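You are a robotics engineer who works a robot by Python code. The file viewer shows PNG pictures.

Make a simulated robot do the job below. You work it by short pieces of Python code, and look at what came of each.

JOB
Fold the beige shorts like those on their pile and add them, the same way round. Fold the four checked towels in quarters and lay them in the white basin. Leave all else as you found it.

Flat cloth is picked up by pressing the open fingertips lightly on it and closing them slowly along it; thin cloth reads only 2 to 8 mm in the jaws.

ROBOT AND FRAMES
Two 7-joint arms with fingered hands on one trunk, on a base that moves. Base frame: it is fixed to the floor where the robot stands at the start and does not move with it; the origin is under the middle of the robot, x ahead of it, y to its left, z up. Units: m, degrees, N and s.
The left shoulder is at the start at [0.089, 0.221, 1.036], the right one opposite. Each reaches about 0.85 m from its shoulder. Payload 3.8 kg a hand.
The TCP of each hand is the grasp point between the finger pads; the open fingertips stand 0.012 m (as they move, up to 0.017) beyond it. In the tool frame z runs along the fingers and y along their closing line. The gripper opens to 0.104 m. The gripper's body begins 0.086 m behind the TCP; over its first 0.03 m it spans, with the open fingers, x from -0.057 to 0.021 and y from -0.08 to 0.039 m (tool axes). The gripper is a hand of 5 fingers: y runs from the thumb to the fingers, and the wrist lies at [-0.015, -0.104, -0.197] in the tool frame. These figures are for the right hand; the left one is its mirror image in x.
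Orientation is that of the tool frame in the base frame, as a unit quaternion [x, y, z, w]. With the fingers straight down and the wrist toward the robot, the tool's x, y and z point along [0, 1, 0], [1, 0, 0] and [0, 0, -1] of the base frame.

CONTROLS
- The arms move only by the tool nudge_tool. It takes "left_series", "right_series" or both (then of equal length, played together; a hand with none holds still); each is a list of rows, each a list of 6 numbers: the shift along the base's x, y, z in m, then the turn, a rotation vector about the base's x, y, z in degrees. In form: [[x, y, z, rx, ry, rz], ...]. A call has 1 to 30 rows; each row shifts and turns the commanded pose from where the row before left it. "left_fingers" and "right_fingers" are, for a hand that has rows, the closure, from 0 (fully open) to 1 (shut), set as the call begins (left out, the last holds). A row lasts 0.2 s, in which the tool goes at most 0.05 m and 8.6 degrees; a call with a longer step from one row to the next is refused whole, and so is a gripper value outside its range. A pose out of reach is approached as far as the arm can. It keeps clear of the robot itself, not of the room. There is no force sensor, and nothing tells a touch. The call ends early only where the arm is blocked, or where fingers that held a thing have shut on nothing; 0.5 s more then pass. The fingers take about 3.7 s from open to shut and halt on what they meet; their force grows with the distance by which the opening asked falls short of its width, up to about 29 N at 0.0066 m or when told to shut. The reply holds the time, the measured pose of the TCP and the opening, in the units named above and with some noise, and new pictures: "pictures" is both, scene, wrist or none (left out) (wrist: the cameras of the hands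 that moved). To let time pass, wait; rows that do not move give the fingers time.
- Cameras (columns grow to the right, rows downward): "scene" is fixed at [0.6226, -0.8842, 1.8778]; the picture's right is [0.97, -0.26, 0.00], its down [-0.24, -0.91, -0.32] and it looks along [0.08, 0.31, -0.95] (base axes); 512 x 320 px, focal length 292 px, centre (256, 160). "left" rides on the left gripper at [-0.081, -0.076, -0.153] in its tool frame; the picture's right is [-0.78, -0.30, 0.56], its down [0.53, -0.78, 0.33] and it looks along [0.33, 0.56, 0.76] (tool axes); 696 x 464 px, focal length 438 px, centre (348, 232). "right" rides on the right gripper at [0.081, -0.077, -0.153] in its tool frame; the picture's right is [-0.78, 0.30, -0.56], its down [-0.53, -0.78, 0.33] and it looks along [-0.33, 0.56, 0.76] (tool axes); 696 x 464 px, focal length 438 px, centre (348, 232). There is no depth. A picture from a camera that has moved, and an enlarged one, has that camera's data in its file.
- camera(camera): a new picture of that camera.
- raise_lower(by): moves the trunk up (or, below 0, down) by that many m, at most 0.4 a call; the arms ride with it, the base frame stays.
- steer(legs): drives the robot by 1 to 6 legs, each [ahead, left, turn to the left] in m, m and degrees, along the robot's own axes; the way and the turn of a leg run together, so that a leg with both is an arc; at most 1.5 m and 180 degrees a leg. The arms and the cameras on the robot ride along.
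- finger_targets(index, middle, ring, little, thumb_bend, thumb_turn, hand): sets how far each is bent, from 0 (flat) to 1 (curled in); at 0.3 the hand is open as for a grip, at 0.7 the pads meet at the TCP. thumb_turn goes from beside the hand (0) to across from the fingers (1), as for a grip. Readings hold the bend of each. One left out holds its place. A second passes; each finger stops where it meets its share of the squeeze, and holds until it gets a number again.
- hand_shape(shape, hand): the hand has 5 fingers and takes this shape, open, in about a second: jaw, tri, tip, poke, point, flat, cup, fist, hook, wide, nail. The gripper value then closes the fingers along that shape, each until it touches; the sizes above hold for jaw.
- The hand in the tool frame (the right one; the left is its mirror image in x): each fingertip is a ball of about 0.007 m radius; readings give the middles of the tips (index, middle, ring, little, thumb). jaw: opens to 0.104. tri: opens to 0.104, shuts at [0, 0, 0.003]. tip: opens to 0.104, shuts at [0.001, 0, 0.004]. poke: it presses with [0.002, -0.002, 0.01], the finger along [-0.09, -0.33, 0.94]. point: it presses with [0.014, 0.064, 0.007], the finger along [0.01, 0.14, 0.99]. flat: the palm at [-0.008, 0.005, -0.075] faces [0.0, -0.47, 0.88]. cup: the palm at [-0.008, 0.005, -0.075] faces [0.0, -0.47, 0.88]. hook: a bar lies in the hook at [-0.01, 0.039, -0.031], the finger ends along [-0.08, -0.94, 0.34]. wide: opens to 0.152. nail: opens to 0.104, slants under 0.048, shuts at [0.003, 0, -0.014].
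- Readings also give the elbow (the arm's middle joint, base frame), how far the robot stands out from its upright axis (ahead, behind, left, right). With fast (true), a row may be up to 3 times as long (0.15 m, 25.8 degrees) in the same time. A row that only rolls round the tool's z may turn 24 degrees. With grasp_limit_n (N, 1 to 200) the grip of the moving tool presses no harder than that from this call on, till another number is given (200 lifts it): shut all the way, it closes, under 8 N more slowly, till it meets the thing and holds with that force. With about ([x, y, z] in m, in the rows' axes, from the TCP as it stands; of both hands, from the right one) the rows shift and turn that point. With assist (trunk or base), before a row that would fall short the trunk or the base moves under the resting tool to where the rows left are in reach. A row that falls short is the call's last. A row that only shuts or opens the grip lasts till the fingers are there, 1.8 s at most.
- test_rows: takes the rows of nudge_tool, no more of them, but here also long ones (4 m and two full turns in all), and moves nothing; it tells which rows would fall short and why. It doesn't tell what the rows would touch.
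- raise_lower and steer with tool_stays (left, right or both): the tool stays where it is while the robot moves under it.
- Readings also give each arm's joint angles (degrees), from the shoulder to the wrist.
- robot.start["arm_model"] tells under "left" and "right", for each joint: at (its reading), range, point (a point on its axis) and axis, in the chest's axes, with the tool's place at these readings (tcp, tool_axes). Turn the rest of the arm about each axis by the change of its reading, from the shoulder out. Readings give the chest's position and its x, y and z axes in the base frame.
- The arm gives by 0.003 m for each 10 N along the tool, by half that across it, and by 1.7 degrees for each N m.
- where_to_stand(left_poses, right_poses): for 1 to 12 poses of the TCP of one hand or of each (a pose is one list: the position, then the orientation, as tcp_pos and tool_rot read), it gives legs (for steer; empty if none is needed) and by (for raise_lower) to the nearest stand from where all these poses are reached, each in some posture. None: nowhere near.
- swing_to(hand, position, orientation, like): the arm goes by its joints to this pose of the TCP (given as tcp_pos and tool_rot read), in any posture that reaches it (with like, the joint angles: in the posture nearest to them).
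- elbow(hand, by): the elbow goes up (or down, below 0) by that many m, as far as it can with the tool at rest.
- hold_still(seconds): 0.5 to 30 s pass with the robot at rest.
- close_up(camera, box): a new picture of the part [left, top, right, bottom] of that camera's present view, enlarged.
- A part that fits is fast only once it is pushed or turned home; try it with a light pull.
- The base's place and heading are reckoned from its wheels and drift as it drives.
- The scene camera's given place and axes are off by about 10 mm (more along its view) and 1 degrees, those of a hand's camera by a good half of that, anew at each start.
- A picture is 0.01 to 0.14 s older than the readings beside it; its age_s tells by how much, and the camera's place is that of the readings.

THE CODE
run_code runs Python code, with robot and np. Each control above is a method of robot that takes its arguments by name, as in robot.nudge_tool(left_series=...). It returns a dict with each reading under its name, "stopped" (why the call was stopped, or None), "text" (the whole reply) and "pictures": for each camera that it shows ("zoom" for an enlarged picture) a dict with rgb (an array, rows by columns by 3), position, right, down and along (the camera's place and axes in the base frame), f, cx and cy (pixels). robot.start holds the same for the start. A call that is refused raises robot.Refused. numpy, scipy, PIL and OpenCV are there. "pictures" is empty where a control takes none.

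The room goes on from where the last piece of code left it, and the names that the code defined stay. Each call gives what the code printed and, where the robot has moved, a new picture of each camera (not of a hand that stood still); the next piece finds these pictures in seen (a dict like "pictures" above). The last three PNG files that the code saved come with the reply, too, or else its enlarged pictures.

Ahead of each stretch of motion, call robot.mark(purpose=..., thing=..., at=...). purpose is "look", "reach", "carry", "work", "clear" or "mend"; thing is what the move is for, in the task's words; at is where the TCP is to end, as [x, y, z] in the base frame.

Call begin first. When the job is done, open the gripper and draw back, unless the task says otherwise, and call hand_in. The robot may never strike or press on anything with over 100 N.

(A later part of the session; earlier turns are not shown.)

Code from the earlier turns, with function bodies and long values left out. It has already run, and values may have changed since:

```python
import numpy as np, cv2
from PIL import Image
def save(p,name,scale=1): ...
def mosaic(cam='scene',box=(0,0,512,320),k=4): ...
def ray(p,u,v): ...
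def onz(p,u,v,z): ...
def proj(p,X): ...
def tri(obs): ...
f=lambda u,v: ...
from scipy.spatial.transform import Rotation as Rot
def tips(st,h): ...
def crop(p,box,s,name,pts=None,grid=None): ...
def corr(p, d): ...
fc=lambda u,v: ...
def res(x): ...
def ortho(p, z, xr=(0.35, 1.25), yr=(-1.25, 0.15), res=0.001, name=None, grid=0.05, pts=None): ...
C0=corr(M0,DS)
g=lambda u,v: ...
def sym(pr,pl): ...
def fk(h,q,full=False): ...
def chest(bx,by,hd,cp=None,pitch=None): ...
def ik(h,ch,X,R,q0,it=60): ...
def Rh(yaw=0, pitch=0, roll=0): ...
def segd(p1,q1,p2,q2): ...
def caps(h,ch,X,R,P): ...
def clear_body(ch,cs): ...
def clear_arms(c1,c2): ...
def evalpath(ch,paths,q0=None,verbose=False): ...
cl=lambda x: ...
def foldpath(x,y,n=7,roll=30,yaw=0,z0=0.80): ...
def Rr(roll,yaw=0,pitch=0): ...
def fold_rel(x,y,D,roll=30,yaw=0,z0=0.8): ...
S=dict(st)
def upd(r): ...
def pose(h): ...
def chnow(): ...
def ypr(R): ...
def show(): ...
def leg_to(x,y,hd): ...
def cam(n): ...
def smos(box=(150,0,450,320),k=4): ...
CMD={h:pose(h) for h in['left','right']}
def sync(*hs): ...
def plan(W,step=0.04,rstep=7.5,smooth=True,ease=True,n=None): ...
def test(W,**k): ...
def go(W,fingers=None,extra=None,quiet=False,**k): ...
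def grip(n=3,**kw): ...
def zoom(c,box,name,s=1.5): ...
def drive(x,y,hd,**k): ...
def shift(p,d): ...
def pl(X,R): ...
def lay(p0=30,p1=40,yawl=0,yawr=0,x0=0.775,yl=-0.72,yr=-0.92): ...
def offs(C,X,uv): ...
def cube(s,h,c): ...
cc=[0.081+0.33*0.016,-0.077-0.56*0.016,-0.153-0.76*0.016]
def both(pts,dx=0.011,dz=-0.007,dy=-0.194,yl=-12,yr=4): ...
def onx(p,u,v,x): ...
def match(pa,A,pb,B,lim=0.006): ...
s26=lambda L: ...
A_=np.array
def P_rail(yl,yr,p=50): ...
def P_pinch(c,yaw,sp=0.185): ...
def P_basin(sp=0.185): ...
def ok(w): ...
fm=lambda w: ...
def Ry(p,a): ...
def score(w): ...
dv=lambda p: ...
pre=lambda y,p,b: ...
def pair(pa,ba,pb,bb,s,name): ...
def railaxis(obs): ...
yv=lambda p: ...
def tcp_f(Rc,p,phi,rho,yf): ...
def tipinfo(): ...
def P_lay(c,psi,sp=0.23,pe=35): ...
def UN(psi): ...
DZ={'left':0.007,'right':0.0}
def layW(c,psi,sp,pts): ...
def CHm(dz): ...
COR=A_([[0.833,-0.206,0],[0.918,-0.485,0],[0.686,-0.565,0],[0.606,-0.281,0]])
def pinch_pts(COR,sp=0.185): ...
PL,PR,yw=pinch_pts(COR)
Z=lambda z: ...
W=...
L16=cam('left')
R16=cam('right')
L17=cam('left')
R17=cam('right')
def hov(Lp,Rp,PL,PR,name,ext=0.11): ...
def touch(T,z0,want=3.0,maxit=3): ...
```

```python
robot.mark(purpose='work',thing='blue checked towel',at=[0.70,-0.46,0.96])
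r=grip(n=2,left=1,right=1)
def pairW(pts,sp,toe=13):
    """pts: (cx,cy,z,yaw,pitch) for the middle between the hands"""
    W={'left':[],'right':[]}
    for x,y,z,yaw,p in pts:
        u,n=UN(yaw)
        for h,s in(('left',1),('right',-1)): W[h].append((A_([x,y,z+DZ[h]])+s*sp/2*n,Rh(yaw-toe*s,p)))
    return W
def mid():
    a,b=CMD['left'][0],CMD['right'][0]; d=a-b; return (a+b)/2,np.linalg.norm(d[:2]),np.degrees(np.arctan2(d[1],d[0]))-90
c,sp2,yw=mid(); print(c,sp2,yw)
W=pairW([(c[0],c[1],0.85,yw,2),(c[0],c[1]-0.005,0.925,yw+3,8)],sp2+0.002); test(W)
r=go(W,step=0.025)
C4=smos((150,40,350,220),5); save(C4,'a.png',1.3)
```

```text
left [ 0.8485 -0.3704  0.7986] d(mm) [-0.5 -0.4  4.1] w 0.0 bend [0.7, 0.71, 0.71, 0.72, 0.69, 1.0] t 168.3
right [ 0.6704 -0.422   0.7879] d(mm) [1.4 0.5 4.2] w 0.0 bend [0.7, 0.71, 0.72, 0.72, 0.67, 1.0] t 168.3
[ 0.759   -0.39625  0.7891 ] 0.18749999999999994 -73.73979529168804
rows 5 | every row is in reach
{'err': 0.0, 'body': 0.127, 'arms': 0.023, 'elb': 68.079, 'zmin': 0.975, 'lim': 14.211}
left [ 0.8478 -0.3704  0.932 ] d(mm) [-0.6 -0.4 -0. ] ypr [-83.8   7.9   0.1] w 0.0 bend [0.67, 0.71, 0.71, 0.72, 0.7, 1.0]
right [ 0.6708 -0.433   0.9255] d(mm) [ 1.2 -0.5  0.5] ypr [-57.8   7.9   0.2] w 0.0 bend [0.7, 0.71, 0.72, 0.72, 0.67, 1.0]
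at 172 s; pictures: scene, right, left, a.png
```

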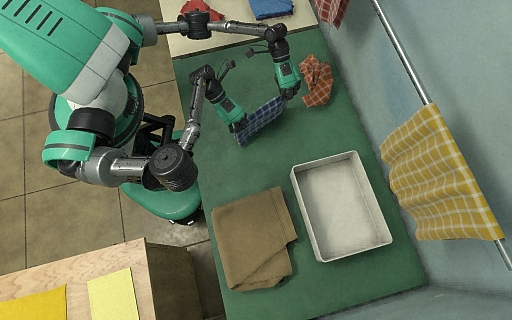

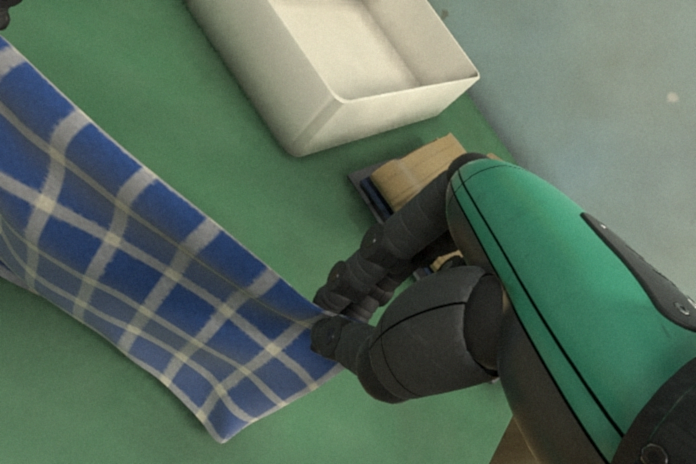

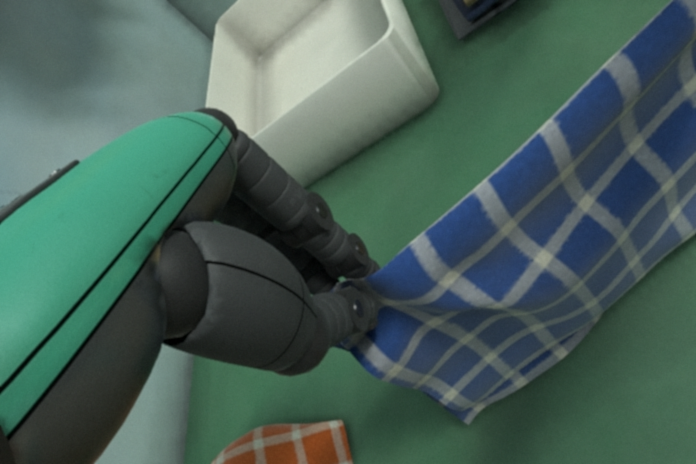

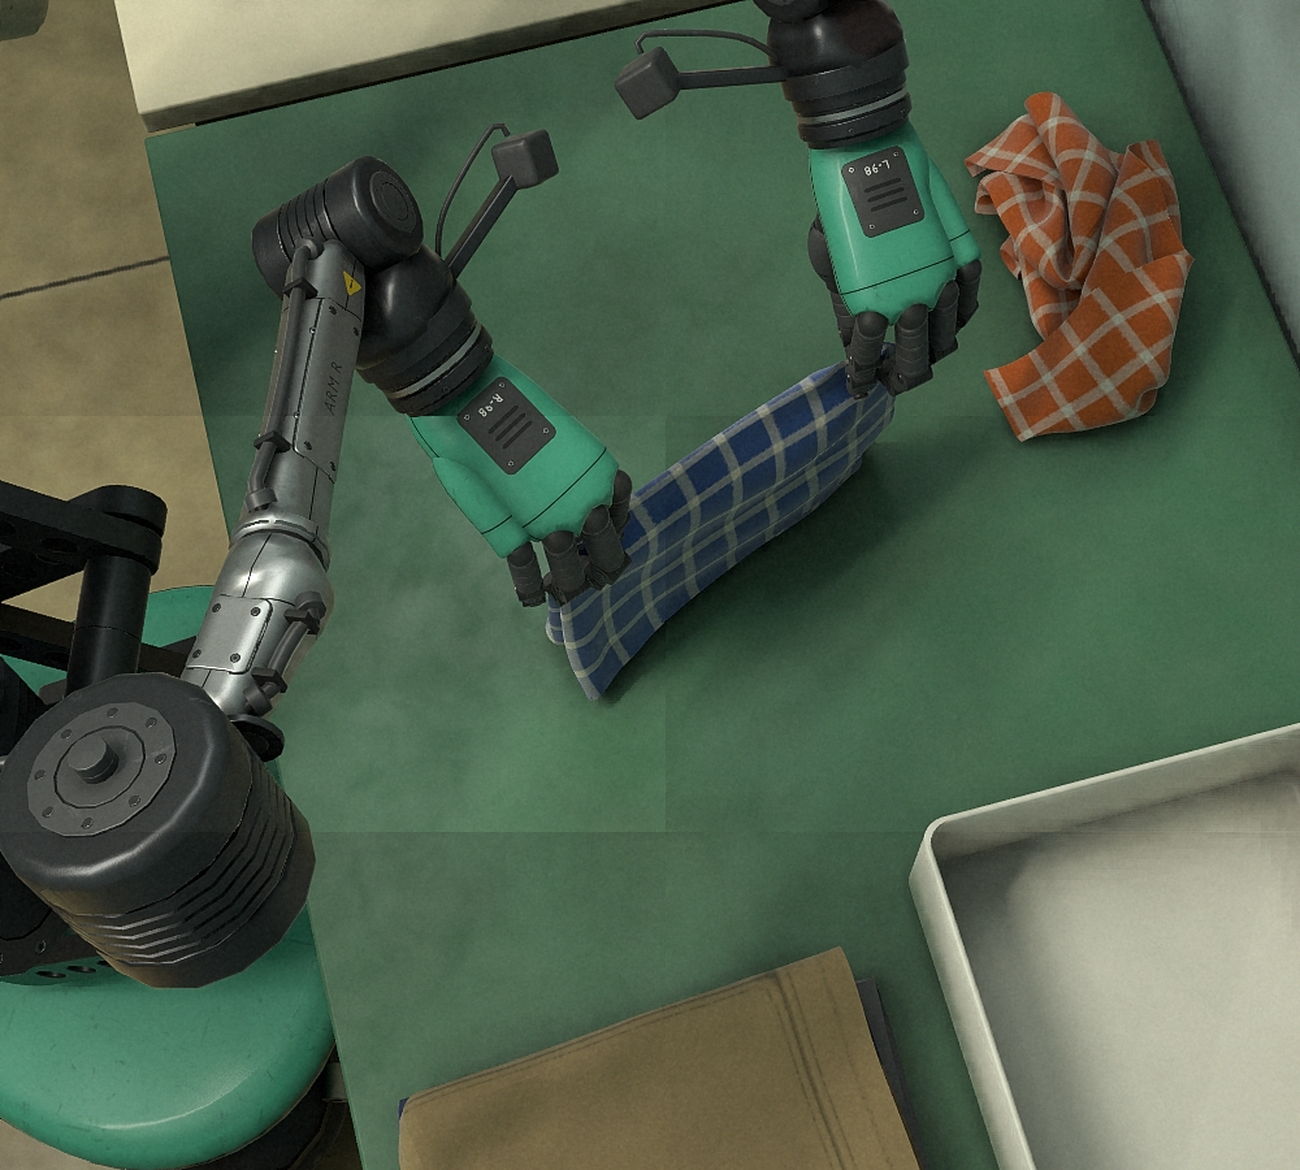

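```python
import inspect
show()
```

```text
t 170.4 base [0.2205, -0.2887, -17.8] chest [0.2405, -0.2946, 1.114] trunk [-0.189, 0.267]
  left [ 0.8478 -0.3704  0.932 ] ypr [-83.8   7.9   0.1] w 0.0 q [72.4, 32.7, -42.2, 77.1, 84.2, -75.7, -36.2] elb [0.6141, -0.035, 1.0041]
  right [ 0.6708 -0.433   0.9255] ypr [-57.8   7.9   0.2] w 0.0 q [117.6, 10.6, -104.4, 106.0, 69.8, -105.4, 131.2] elb [0.47, -0.628, 1.1848]
at 172 s; pictures: none, as the robot has not moved
```

```python
M=smos((200,0,470,260),4); save(M,'m.png'); print(M['rgb'].shape)
Lp=cam('left');Rp=cam('right'); Image.fromarray(np.hstack([Lp['rgb'],Rp['rgb']]).astype(np.uint8)).save('w.png')
print(DZ, sp2)
```

```text
(1040, 1080, 3)
{'left': 0.007, 'right': 0.0} 0.18749999999999994
at 172 s; pictures: m.png, w.png
```

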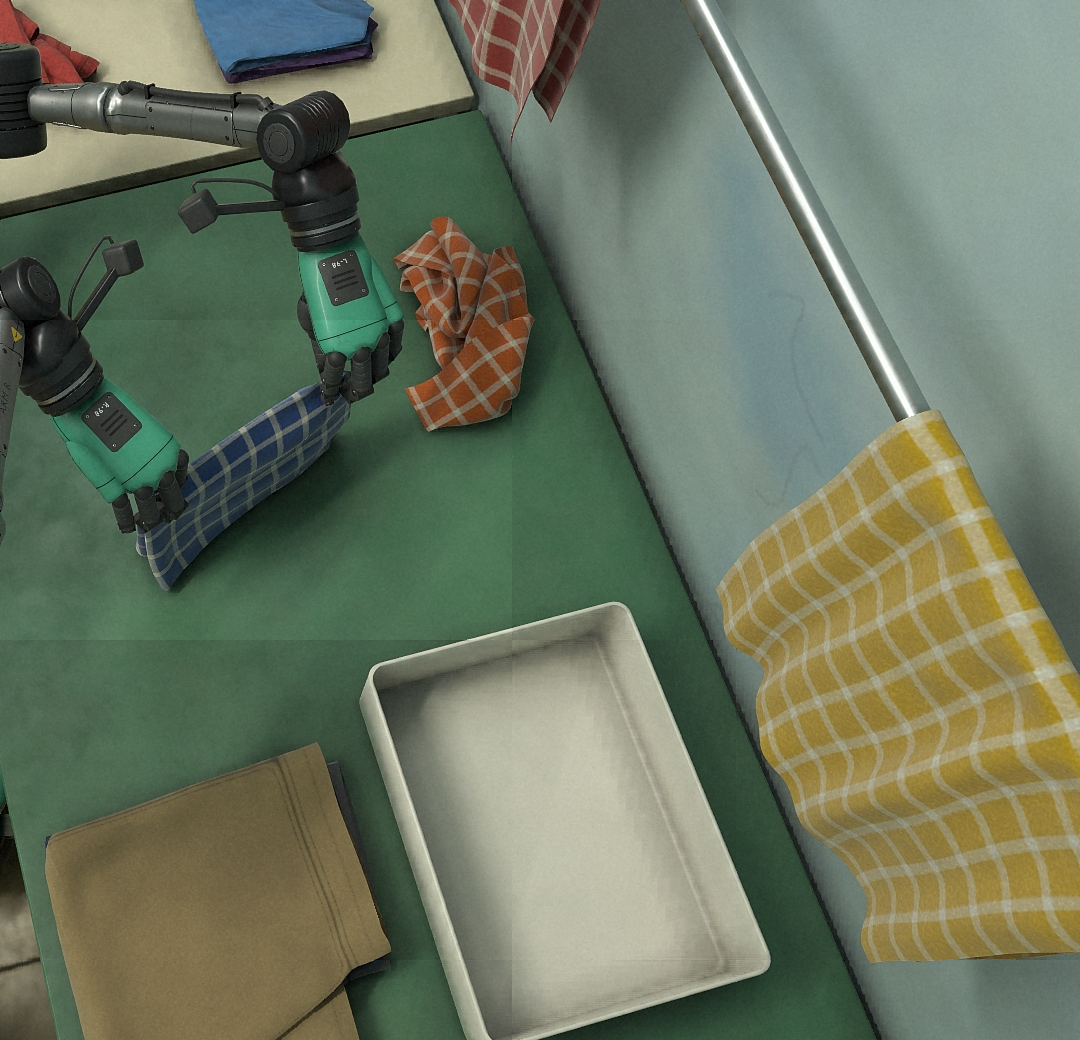

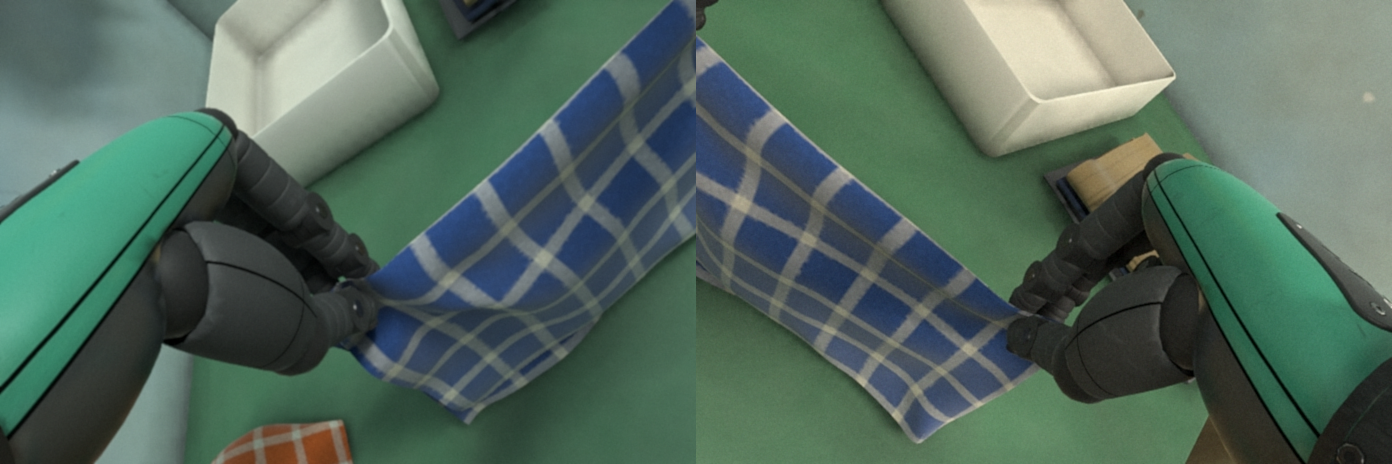

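```python
M=smos((0,40,260,320),4); save(M,'m.png')
ortho(M,0.25,(-0.25,0.65),(-0.95,0.15),0.001,name='o.png')
W=pairW([(0.79,-0.45,1.0,-48,20),(0.86,-0.646,1.03,0,38)],0.1895)
test(W)
print(robot.where_to_stand(left_poses=[pl(*w) for w in P_basin()['left']],right_poses=[pl(*w) for w in P_basin()['right']])['text'])
```

```text
rows 12 | every row is in reach
{'err': 0.0, 'body': 0.125, 'arms': 0.033, 'elb': 71.919, 'zmin': 1.004, 'lim': 15.544}
legs: None
by: None
at 172 s; pictures: scene, m.png, o.png
```

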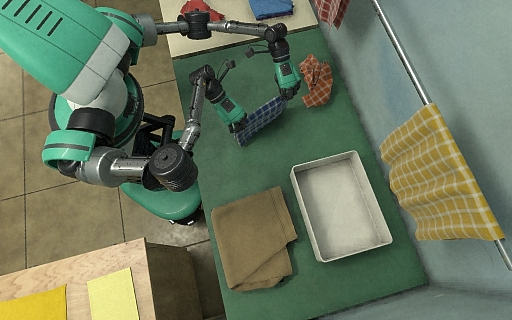

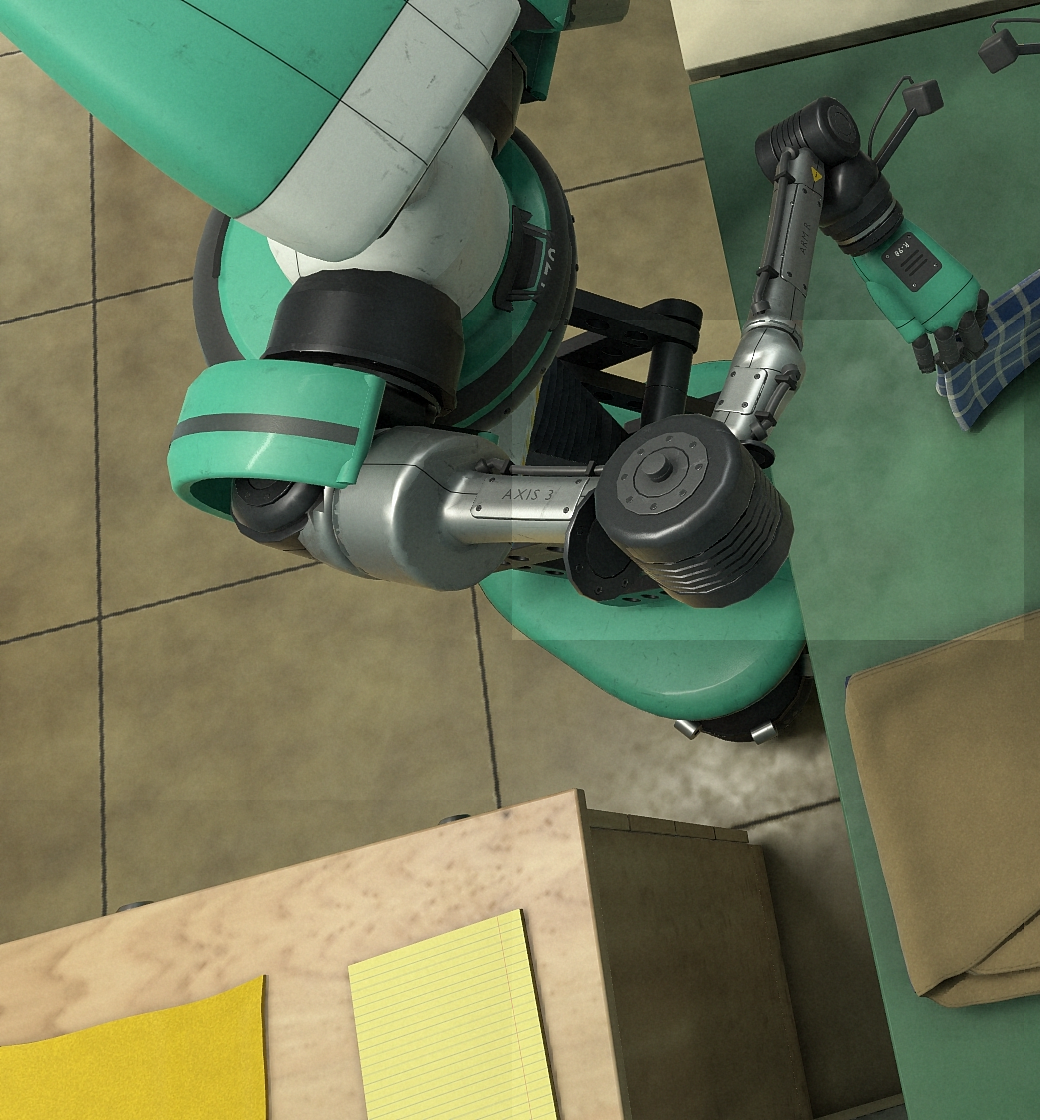

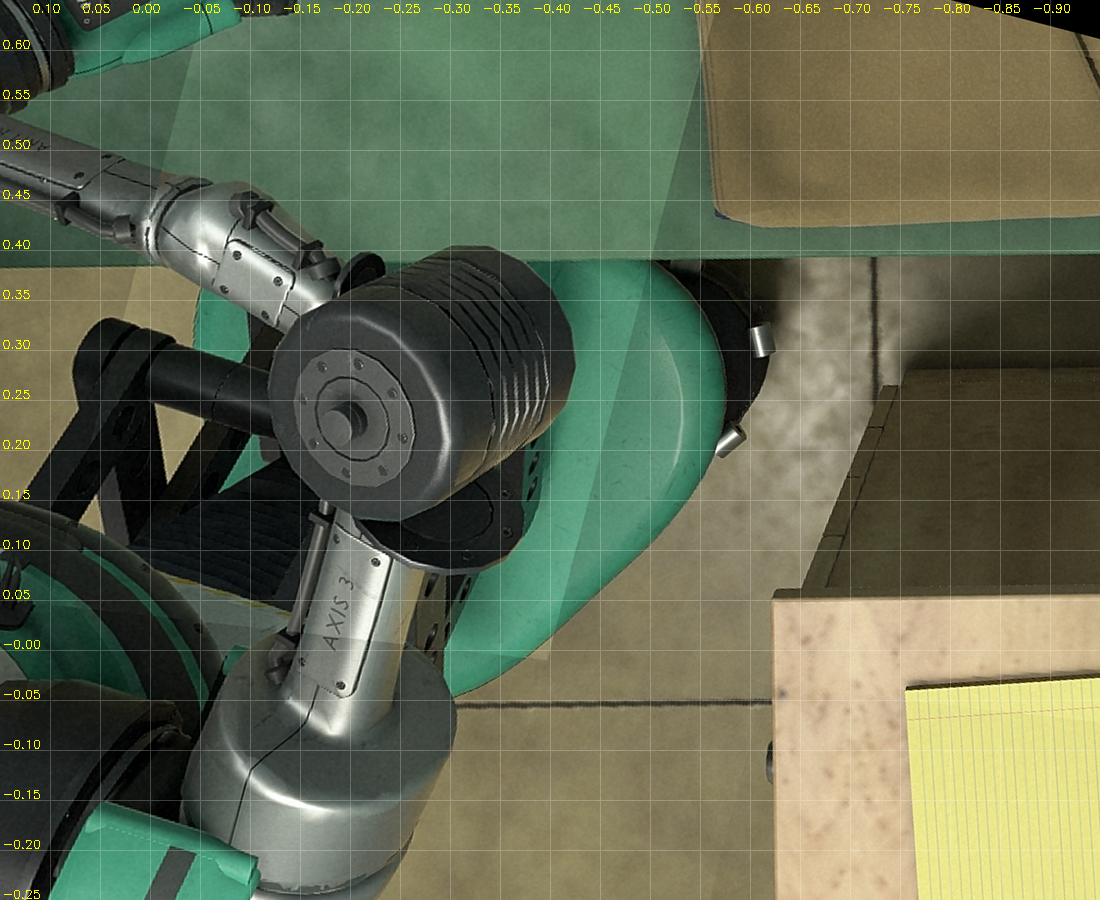

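```python
for z in(0.7,0.8,0.9,1.0): print(z,onz(M,576,280,z).round(3),onz(M,195,300,z).round(3))
for z in(0.4,0.5,0.6): print('knee',z,onz(M,700,320,z).round(3))
PB=P_basin()
q0={h:S[h+'_joint angles'] for h in CMD}
for st in[(0.32,-0.43,-17),(0.31,-0.41,-17),(0.30,-0.40,-20),(0.31,-0.40,-25),(0.29,-0.39,-25),(0.28,-0.38,-28),(0.31,-0.39,-30)]:
    for dz in(0.0,0.06):
        w=evalpath(chest(*st,*CHm(dz)),PB)
        print(st,dz,{k:round(float(v),3) for k,v in w.items()})
for zz,xx,pp in((0.92,1.02,45),(0.92,1.0,45),(0.94,1.0,48)):
    Q=pairW([(xx,-0.785,zz,0,pp),(0.965,-0.785,0.87,0,34),(0.915,-0.785,0.83,0,20)],0.185)
    print(robot.where_to_stand(left_poses=[pl(*w) for w in Q['left']],right_poses=[pl(*w) for w in Q['right']])['text'])
```

```text
0.7 [ 0.281 -0.139  0.7  ] [-0.137 -0.056  0.7  ]
0.8 [ 0.31  -0.202  0.8  ] [-0.072 -0.126  0.8  ]
0.9 [ 0.339 -0.266  0.9  ] [-0.007 -0.197  0.9  ]
1.0 [ 0.368 -0.329  1.   ] [ 0.058 -0.267  1.   ]
knee 0.4 [ 0.354 -0.055  0.4  ]
knee 0.5 [ 0.372 -0.111  0.5  ]
knee 0.6 [ 0.39  -0.168  0.6  ]
(0.32, -0.43, -17) 0.0 {'err': 0.0, 'body': 0.191, 'arms': 0.034, 'elb': 71.069, 'zmin': 0.919, 'lim': 27.622}
(0.32, -0.43, -17) 0.06 {'err': 0.0, 'body': 0.188, 'arms': 0.034, 'elb': 54.673, 'zmin': 0.962, 'lim': 10.541}
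(0.31, -0.41, -17) 0.0 {'err': 0.0, 'body': 0.191, 'arms': 0.034, 'elb': 63.849, 'zmin': 0.926, 'lim': 27.138}
(0.31, -0.41, -17) 0.06 {'err': 0.0, 'body': 0.179, 'arms': 0.034, 'elb': 44.6, 'zmin': 0.971, 'lim': 17.048}
(0.3, -0.4, -20) 0.0 {'err': 0.0, 'body': 0.2, 'arms': 0.034, 'elb': 52.817, 'zmin': 0.924, 'lim': 29.507}
(0.3, -0.4, -20) 0.06 {'err': 0.0, 'body': 0.186, 'arms': 0.034, 'elb': 21.539, 'zmin': 0.973, 'lim': 19.539}
(0.31, -0.4, -25) 0.0 {'err': 0.0, 'body': 0.211, 'arms': 0.034, 'elb': 47.625, 'zmin': 0.919, 'lim': 25.827}
(0.31, -0.4, -25) 0.06 {'err': 0.009, 'body': 0.203, 'arms': 0.034, 'elb': 21.388, 'zmin': 0.96, 'lim': 19.388}
(0.29, -0.39, -25) 0.0 {'err': 0.0, 'body': 0.215, 'arms': 0.034, 'elb': 30.758, 'zmin': 0.926, 'lim': 28.758}
(0.29, -0.39, -25) 0.06 {'err': 0.041, 'body': 0.204, 'arms': 9.0, 'elb': 3.494, 'zmin': 0.994, 'lim': 1.494}
(0.28, -0.38, -28) 0.0 {'err': 0.027, 'body': 0.208, 'arms': 9.0, 'elb': 20.189, 'zmin': 0.963, 'lim': 18.189}
(0.28, -0.38, -28) 0.06 {'err': 0.086, 'body': 0.193, 'arms': 9.0, 'elb': 3.0, 'zmin': 0.989, 'lim': 1.0}
(0.31, -0.39, -30) 0.0 {'err': 0.0, 'body': 0.215, 'arms': 0.034, 'elb': 28.985, 'zmin': 0.912, 'lim': 23.449}
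(0.31, -0.39, -30) 0.06 {'err': 0.044, 'body': 0.21, 'arms': 9.0, 'elb': 20.601, 'zmin': 0.994, 'lim': 18.601}
legs: [[0.15, -0.075, 0.0], [0.0, 0.0, -15.0]]
by: -0.1
legs: [[0.15, -0.075, 0.0], [0.0, 0.0, -15.0]]
by: -0.1
legs: [[0.15, -0.075, 0.0], [0.0, 0.0, -15.0]]
by: -0.1
at 172 s; pictures: scene
```

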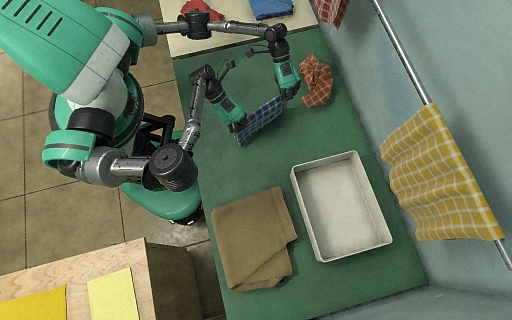

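```python
def before(Xf,yawf,st):
    "pose to hold now so that it is (Xf,yawf) after driving to st"
    b=np.array(S['robot x, y, heading']); d=b[2]-st[2]
    Rz=Rot.from_euler('z',d,degrees=True).as_matrix()
    return A_([b[0],b[1],0])+Rz@(A_(Xf)-A_([st[0],st[1],0])), yawf+d
STB=(0.315,-0.415,-16)
X,yw=before([0.945,-0.785,1.03],0,STB); print(X,yw)
robot.mark(purpose='carry',thing='blue checked towel',at=[0.945,-0.785,1.03])
W=pairW([(0.785,-0.45,1.0,-46,20),(X[0],X[1],1.03,yw,38)],0.1895)
go(W,step=0.035,rstep=6.5)
drive(*STB)
M=smos((200,60,470,320),4); save(M,'m.png')
Lp=cam('left');Rp=cam('right'); Image.fromarray(np.hstack([Lp['rgb'],Rp['rgb']]).astype(np.uint8)).save('w.png')
```

```text
[ 0.83856715 -0.67830621  1.03      ] -1.8000000000000007
left [ 0.8417 -0.5841  1.037 ] d(mm) [ 0.2 -0.5  0. ] ypr [-14.6  38.    0.1] w 0.0 bend [0.67, 0.7, 0.71, 0.72, 0.7, 1.0]
right [ 0.8361 -0.7734  1.0297] d(mm) [ 0.5 -0.4 -0.3] ypr [11.3 38.   0.2] w 0.0 bend [0.69, 0.71, 0.72, 0.72, 0.68, 1.0]
t 177.8 base [0.3099, -0.4089, -16.2] chest [0.3362, -0.4199, 1.1142] trunk [-0.189, 0.268]
  left [ 0.9451 -0.6912  1.0361] ypr [-13.1  38.    0.2] w 0.0 q [78.4, -1.9, -58.8, 78.3, -9.0, -79.0, 61.5] elb [0.6902, -0.3279, 1.01]
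  right [ 0.9454 -0.8807  1.0293] ypr [12.7 38.   0.4] w 0.0 q [136.3, 45.7, -146.6, 74.3, 42.4, 18.1, 75.2] elb [0.4382, -0.8851, 1.2119]
at 180 s; pictures: scene, right, left, m.png, w.png
```

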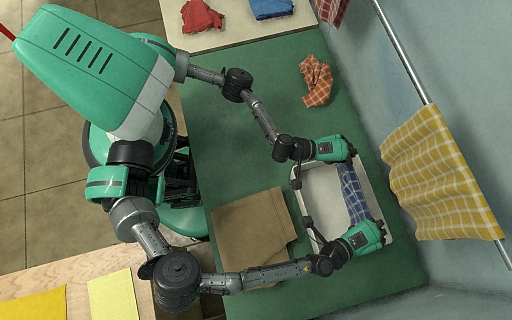

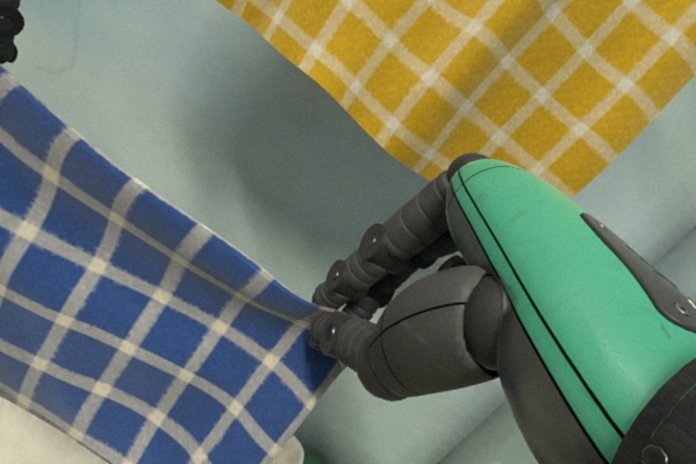

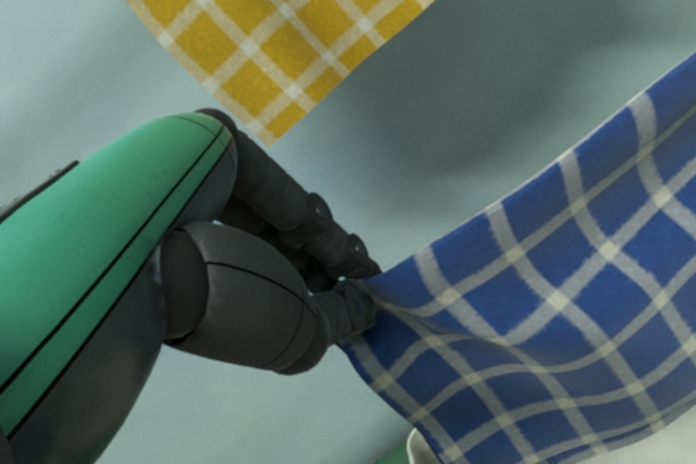

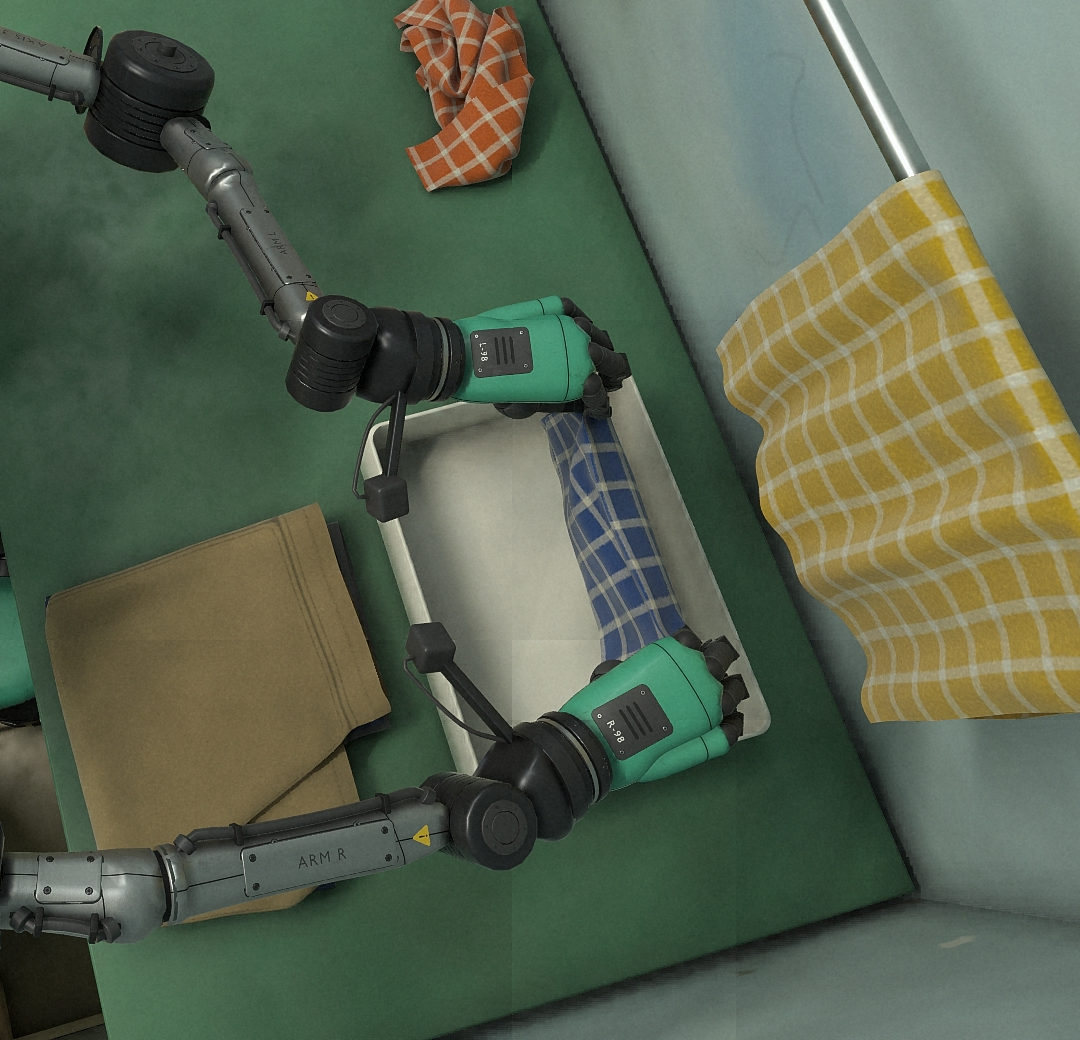

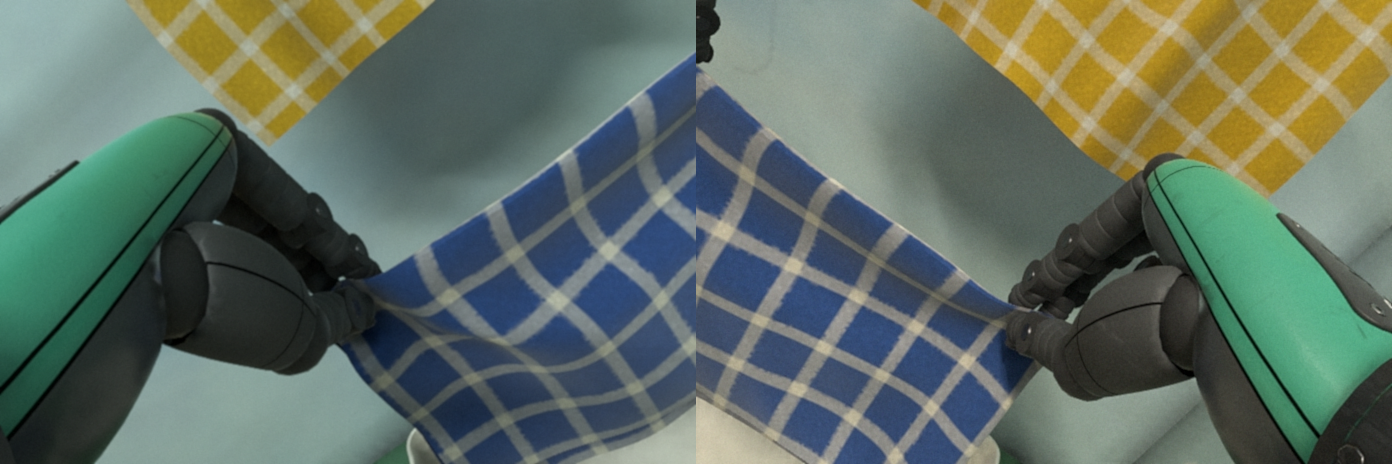

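```python
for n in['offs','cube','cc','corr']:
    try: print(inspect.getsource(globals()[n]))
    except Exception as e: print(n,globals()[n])
zl=zoom('left',[360,384,480,464],'zl.png',1); zr=zoom('right',[230,384,350,464],'zr.png',1)
Image.fromarray(np.hstack([zl['rgb'],zr['rgb']]).astype(np.uint8)).save('w.png')
for p in(Lp,Rp): print(proj(M,p['position']))
print(proj(M,pose('left')[0]),proj(M,pose('right')[0]))
```

```text
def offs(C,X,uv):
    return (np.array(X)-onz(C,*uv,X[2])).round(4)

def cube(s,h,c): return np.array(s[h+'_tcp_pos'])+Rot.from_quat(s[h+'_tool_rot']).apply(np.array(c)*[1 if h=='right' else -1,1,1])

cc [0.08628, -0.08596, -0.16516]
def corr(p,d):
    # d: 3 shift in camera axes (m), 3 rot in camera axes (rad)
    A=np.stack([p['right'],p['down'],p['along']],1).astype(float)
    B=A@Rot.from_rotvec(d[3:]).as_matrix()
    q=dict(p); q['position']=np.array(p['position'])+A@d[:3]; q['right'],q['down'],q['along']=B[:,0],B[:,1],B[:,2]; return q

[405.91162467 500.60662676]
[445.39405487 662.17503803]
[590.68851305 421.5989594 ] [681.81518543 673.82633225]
at 180 s; pictures: zl.png, zr.png, w.png
```

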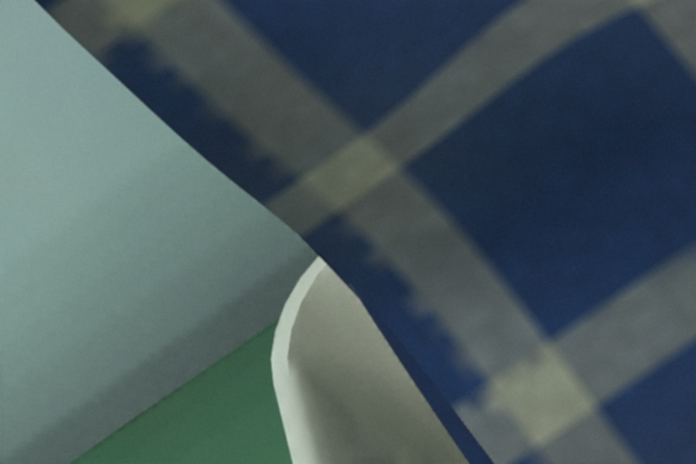

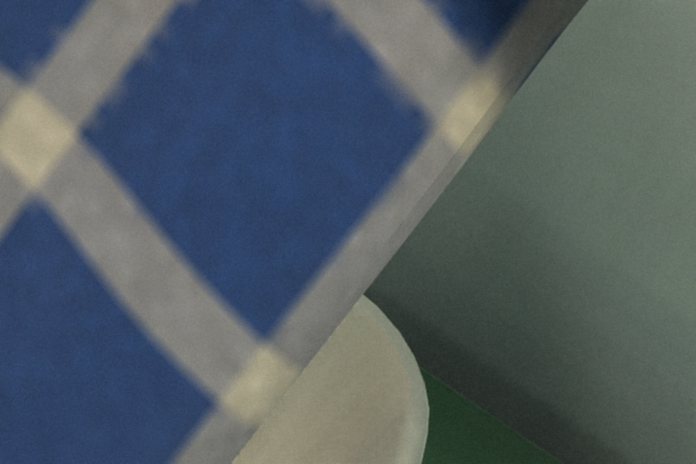

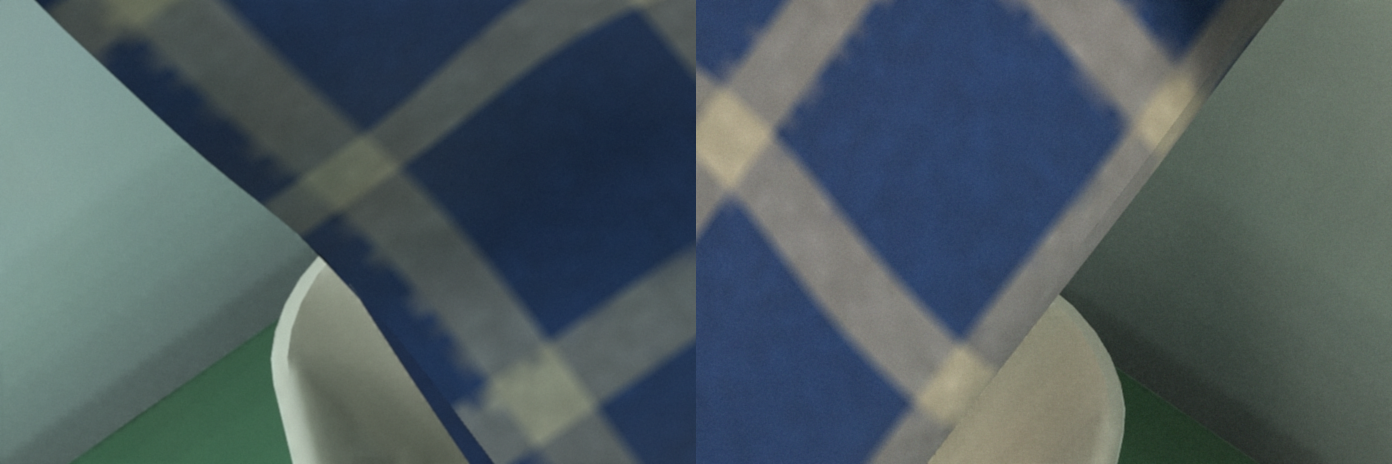

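```python
for uv in[(318,258),(285,305),(272,360),(292,460)]: print('L',onz(zl,*uv,0.871+0.007).round(3))
for uv in[(365,295),(410,345),(429,410),(424,460)]: print('R',onz(zr,*uv,0.871).round(3))
print(offs(M,cube(S,'left',cc),(387,497)),offs(M,cube(S,'right',cc),(431,647)))
ortho(C0,0.871,(0.75,1.12),(-1.0,-0.55),0.0005,name='o.png',grid=0.02)
print('yellow corner',onx(Lp,272,145,1.022).round(3),onx(Rp,574,194,1.028).round(3))
```

```text
L [ 1.05  -0.633  0.878]
L [ 1.046 -0.627  0.878]
L [ 1.039 -0.623  0.878]
L [ 1.024 -0.623  0.878]
R [ 1.055 -0.943  0.871]
R [ 1.052 -0.952  0.871]
R [ 1.044 -0.957  0.871]
R [ 1.036 -0.958  0.871]
[-0.006  -0.0131  0.    ] [-0.005  -0.0099  0.    ]
yellow corner [ 1.022 -0.693  1.103] [ 1.028 -0.955  1.139]
at 180 s; pictures: o.png
```

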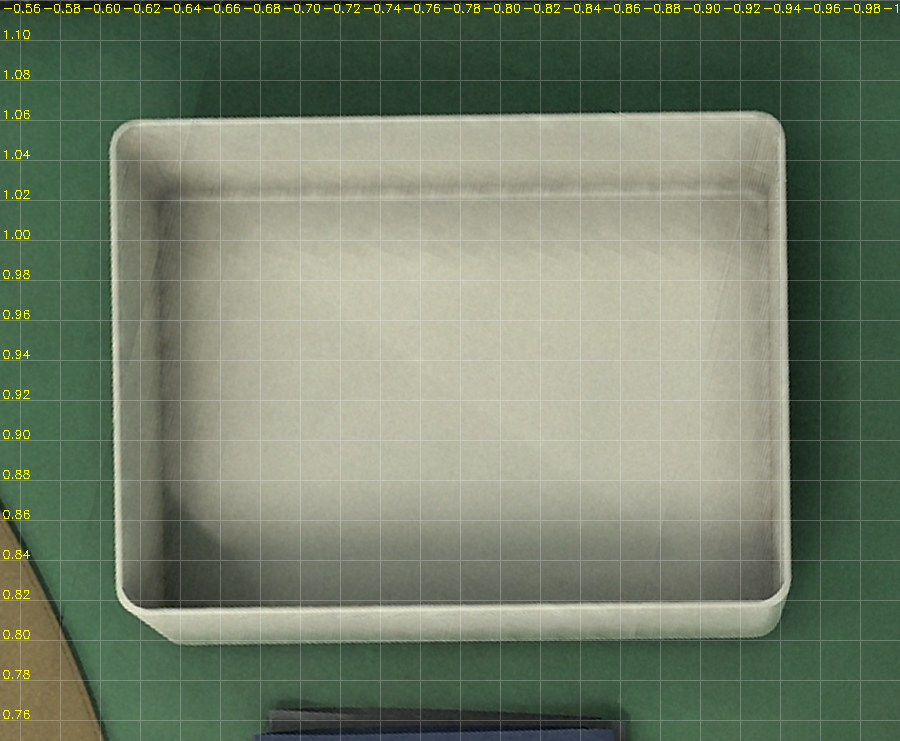

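```python
OFF=A_([-0.0055,-0.0125,0])
for uv in[(543,420),(565,490),(580,580),(600,655)]: print((onz(M,*uv,0.905)+OFF).round(3))
crop_=M['rgb'][380:700,500:740]; Image.fromarray(crop_.astype(np.uint8)).resize((720,960),Image.LANCZOS).save('c.png')
BP=[(0.995,0.985,42),(1.012,0.925,42),(0.972,0.87,32),(0.932,0.835,21),(0.912,0.821,15)]
W=pairW([(x,-0.79,z,0,p) for x,z,p in BP],0.1895)
test(W,step=0.025)
```

```text
[ 0.951 -0.662  0.905]
[ 0.949 -0.726  0.905]
[ 0.935 -0.801  0.905]
[ 0.93  -0.863  0.905]
rows 13 | every row is in reach
{'err': 0.0, 'body': 0.172, 'arms': 0.039, 'elb': 46.275, 'zmin': 0.975, 'lim': 20.525}
at 180 s; pictures: scene, c.png
```

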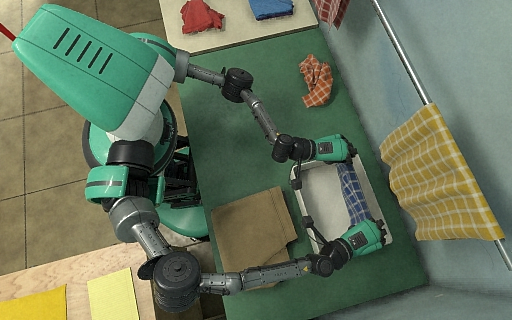

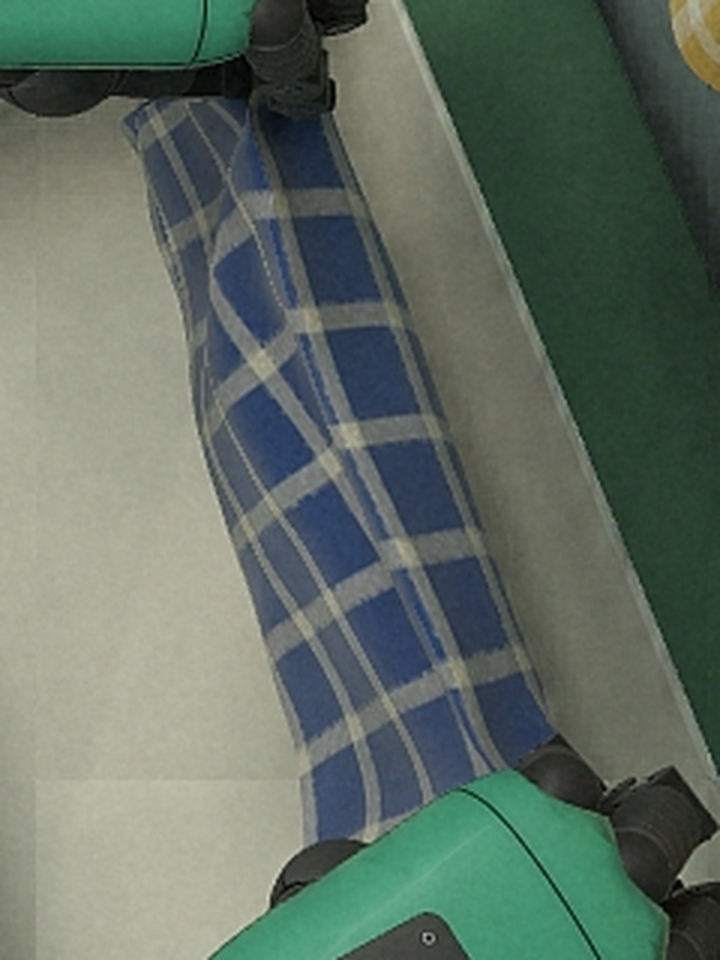

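```python
BP=[(0.998,0.985,42),(1.018,0.927,42),(1.005,0.903,40),(0.975,0.882,34),(0.94,0.848,24),(0.913,0.822,15)]
robot.mark(purpose='carry',thing='blue checked towel into the white basin',at=[0.913,-0.79,0.822])
W=pairW([(x,-0.79,z,0,p) for x,z,p in BP],0.1895)
go(W,step=0.022)
def look(box=(200,60,470,320),k=4):
    global M,Lp,Rp
    M=smos(box,k); save(M,'m.png')
    Lp=cam('left');Rp=cam('right')
look((270,130,420,280),6)
```

```text
left [ 0.9112 -0.6958  0.829 ] d(mm) [-1.8 -0.5  0. ] ypr [-13.   15.    0.1] w 0.0 bend [0.67, 0.7, 0.71, 0.72, 0.7, 1.0]
right [ 0.9141 -0.8833  0.8226] d(mm) [1.1 1.5 0.6] ypr [13.3 15.6  0.2] w 0.0 bend [0.69, 0.71, 0.72, 0.72, 0.68, 1.0]
at 183 s; pictures: scene, right, left, m.png
```

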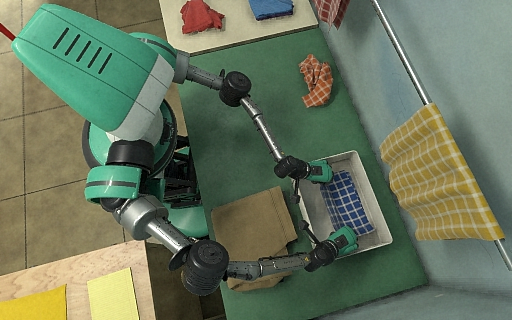

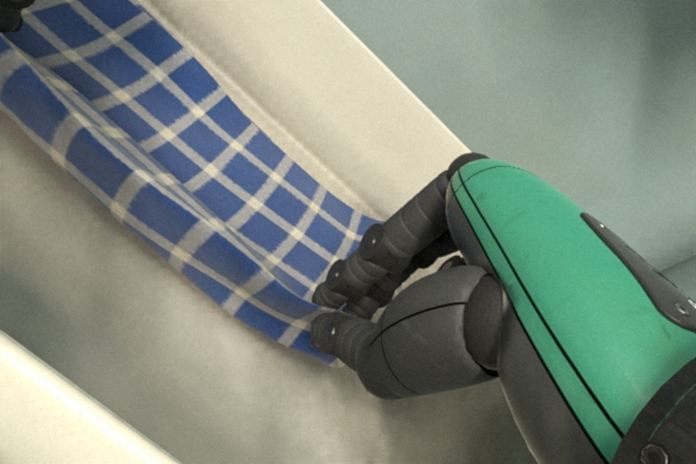

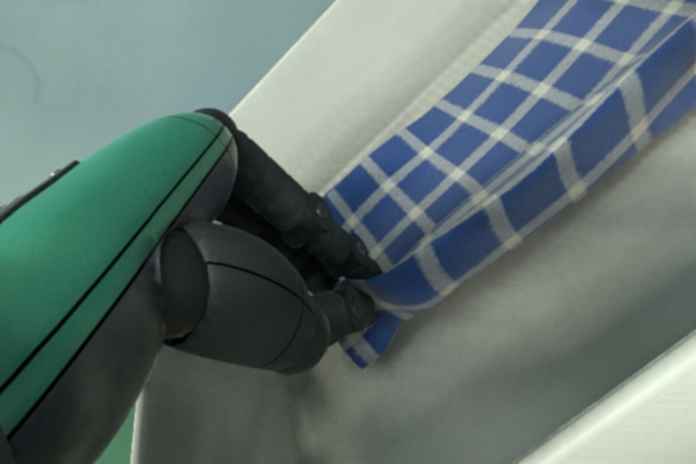

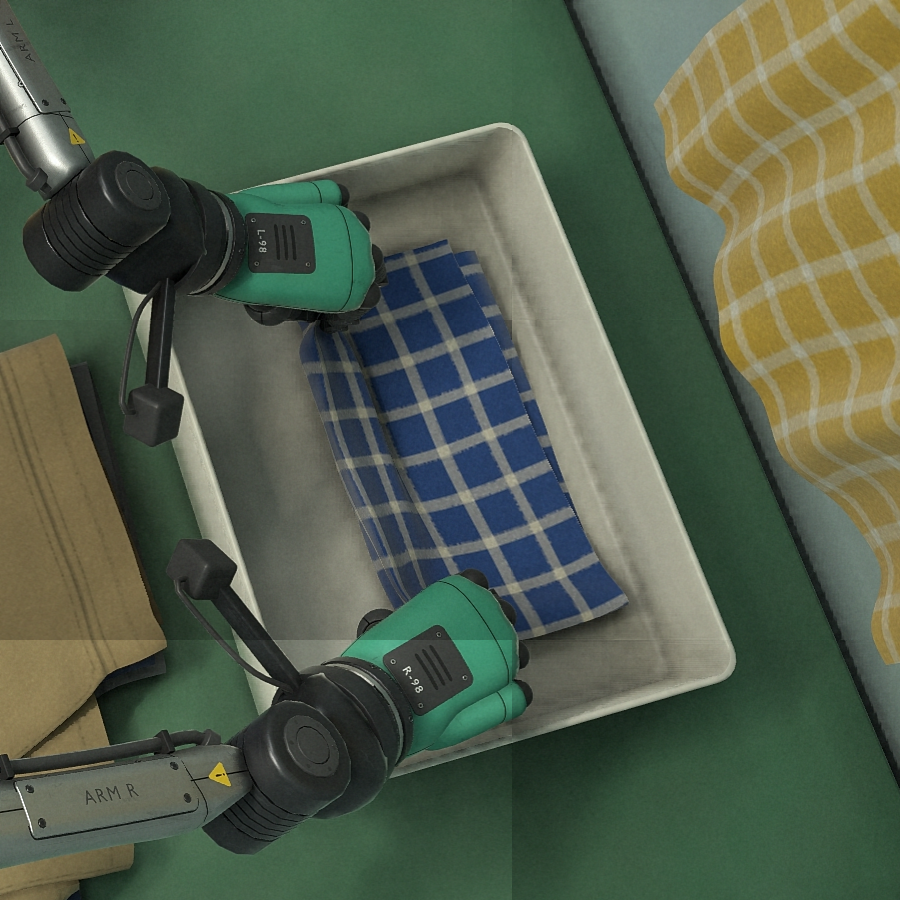

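```python
a=ortho(shift(M,OFF),0.79,(0.8,1.08),(-0.98,-0.6),0.0005,grid=0.02,name='o.png')
zl=zoom('left',[300,120,600,400],'zl.png',1); zr=zoom('right',[100,120,400,400],'zr.png',1)
```

```text
at 183 s; pictures: o.png, zl.png, zr.png
```

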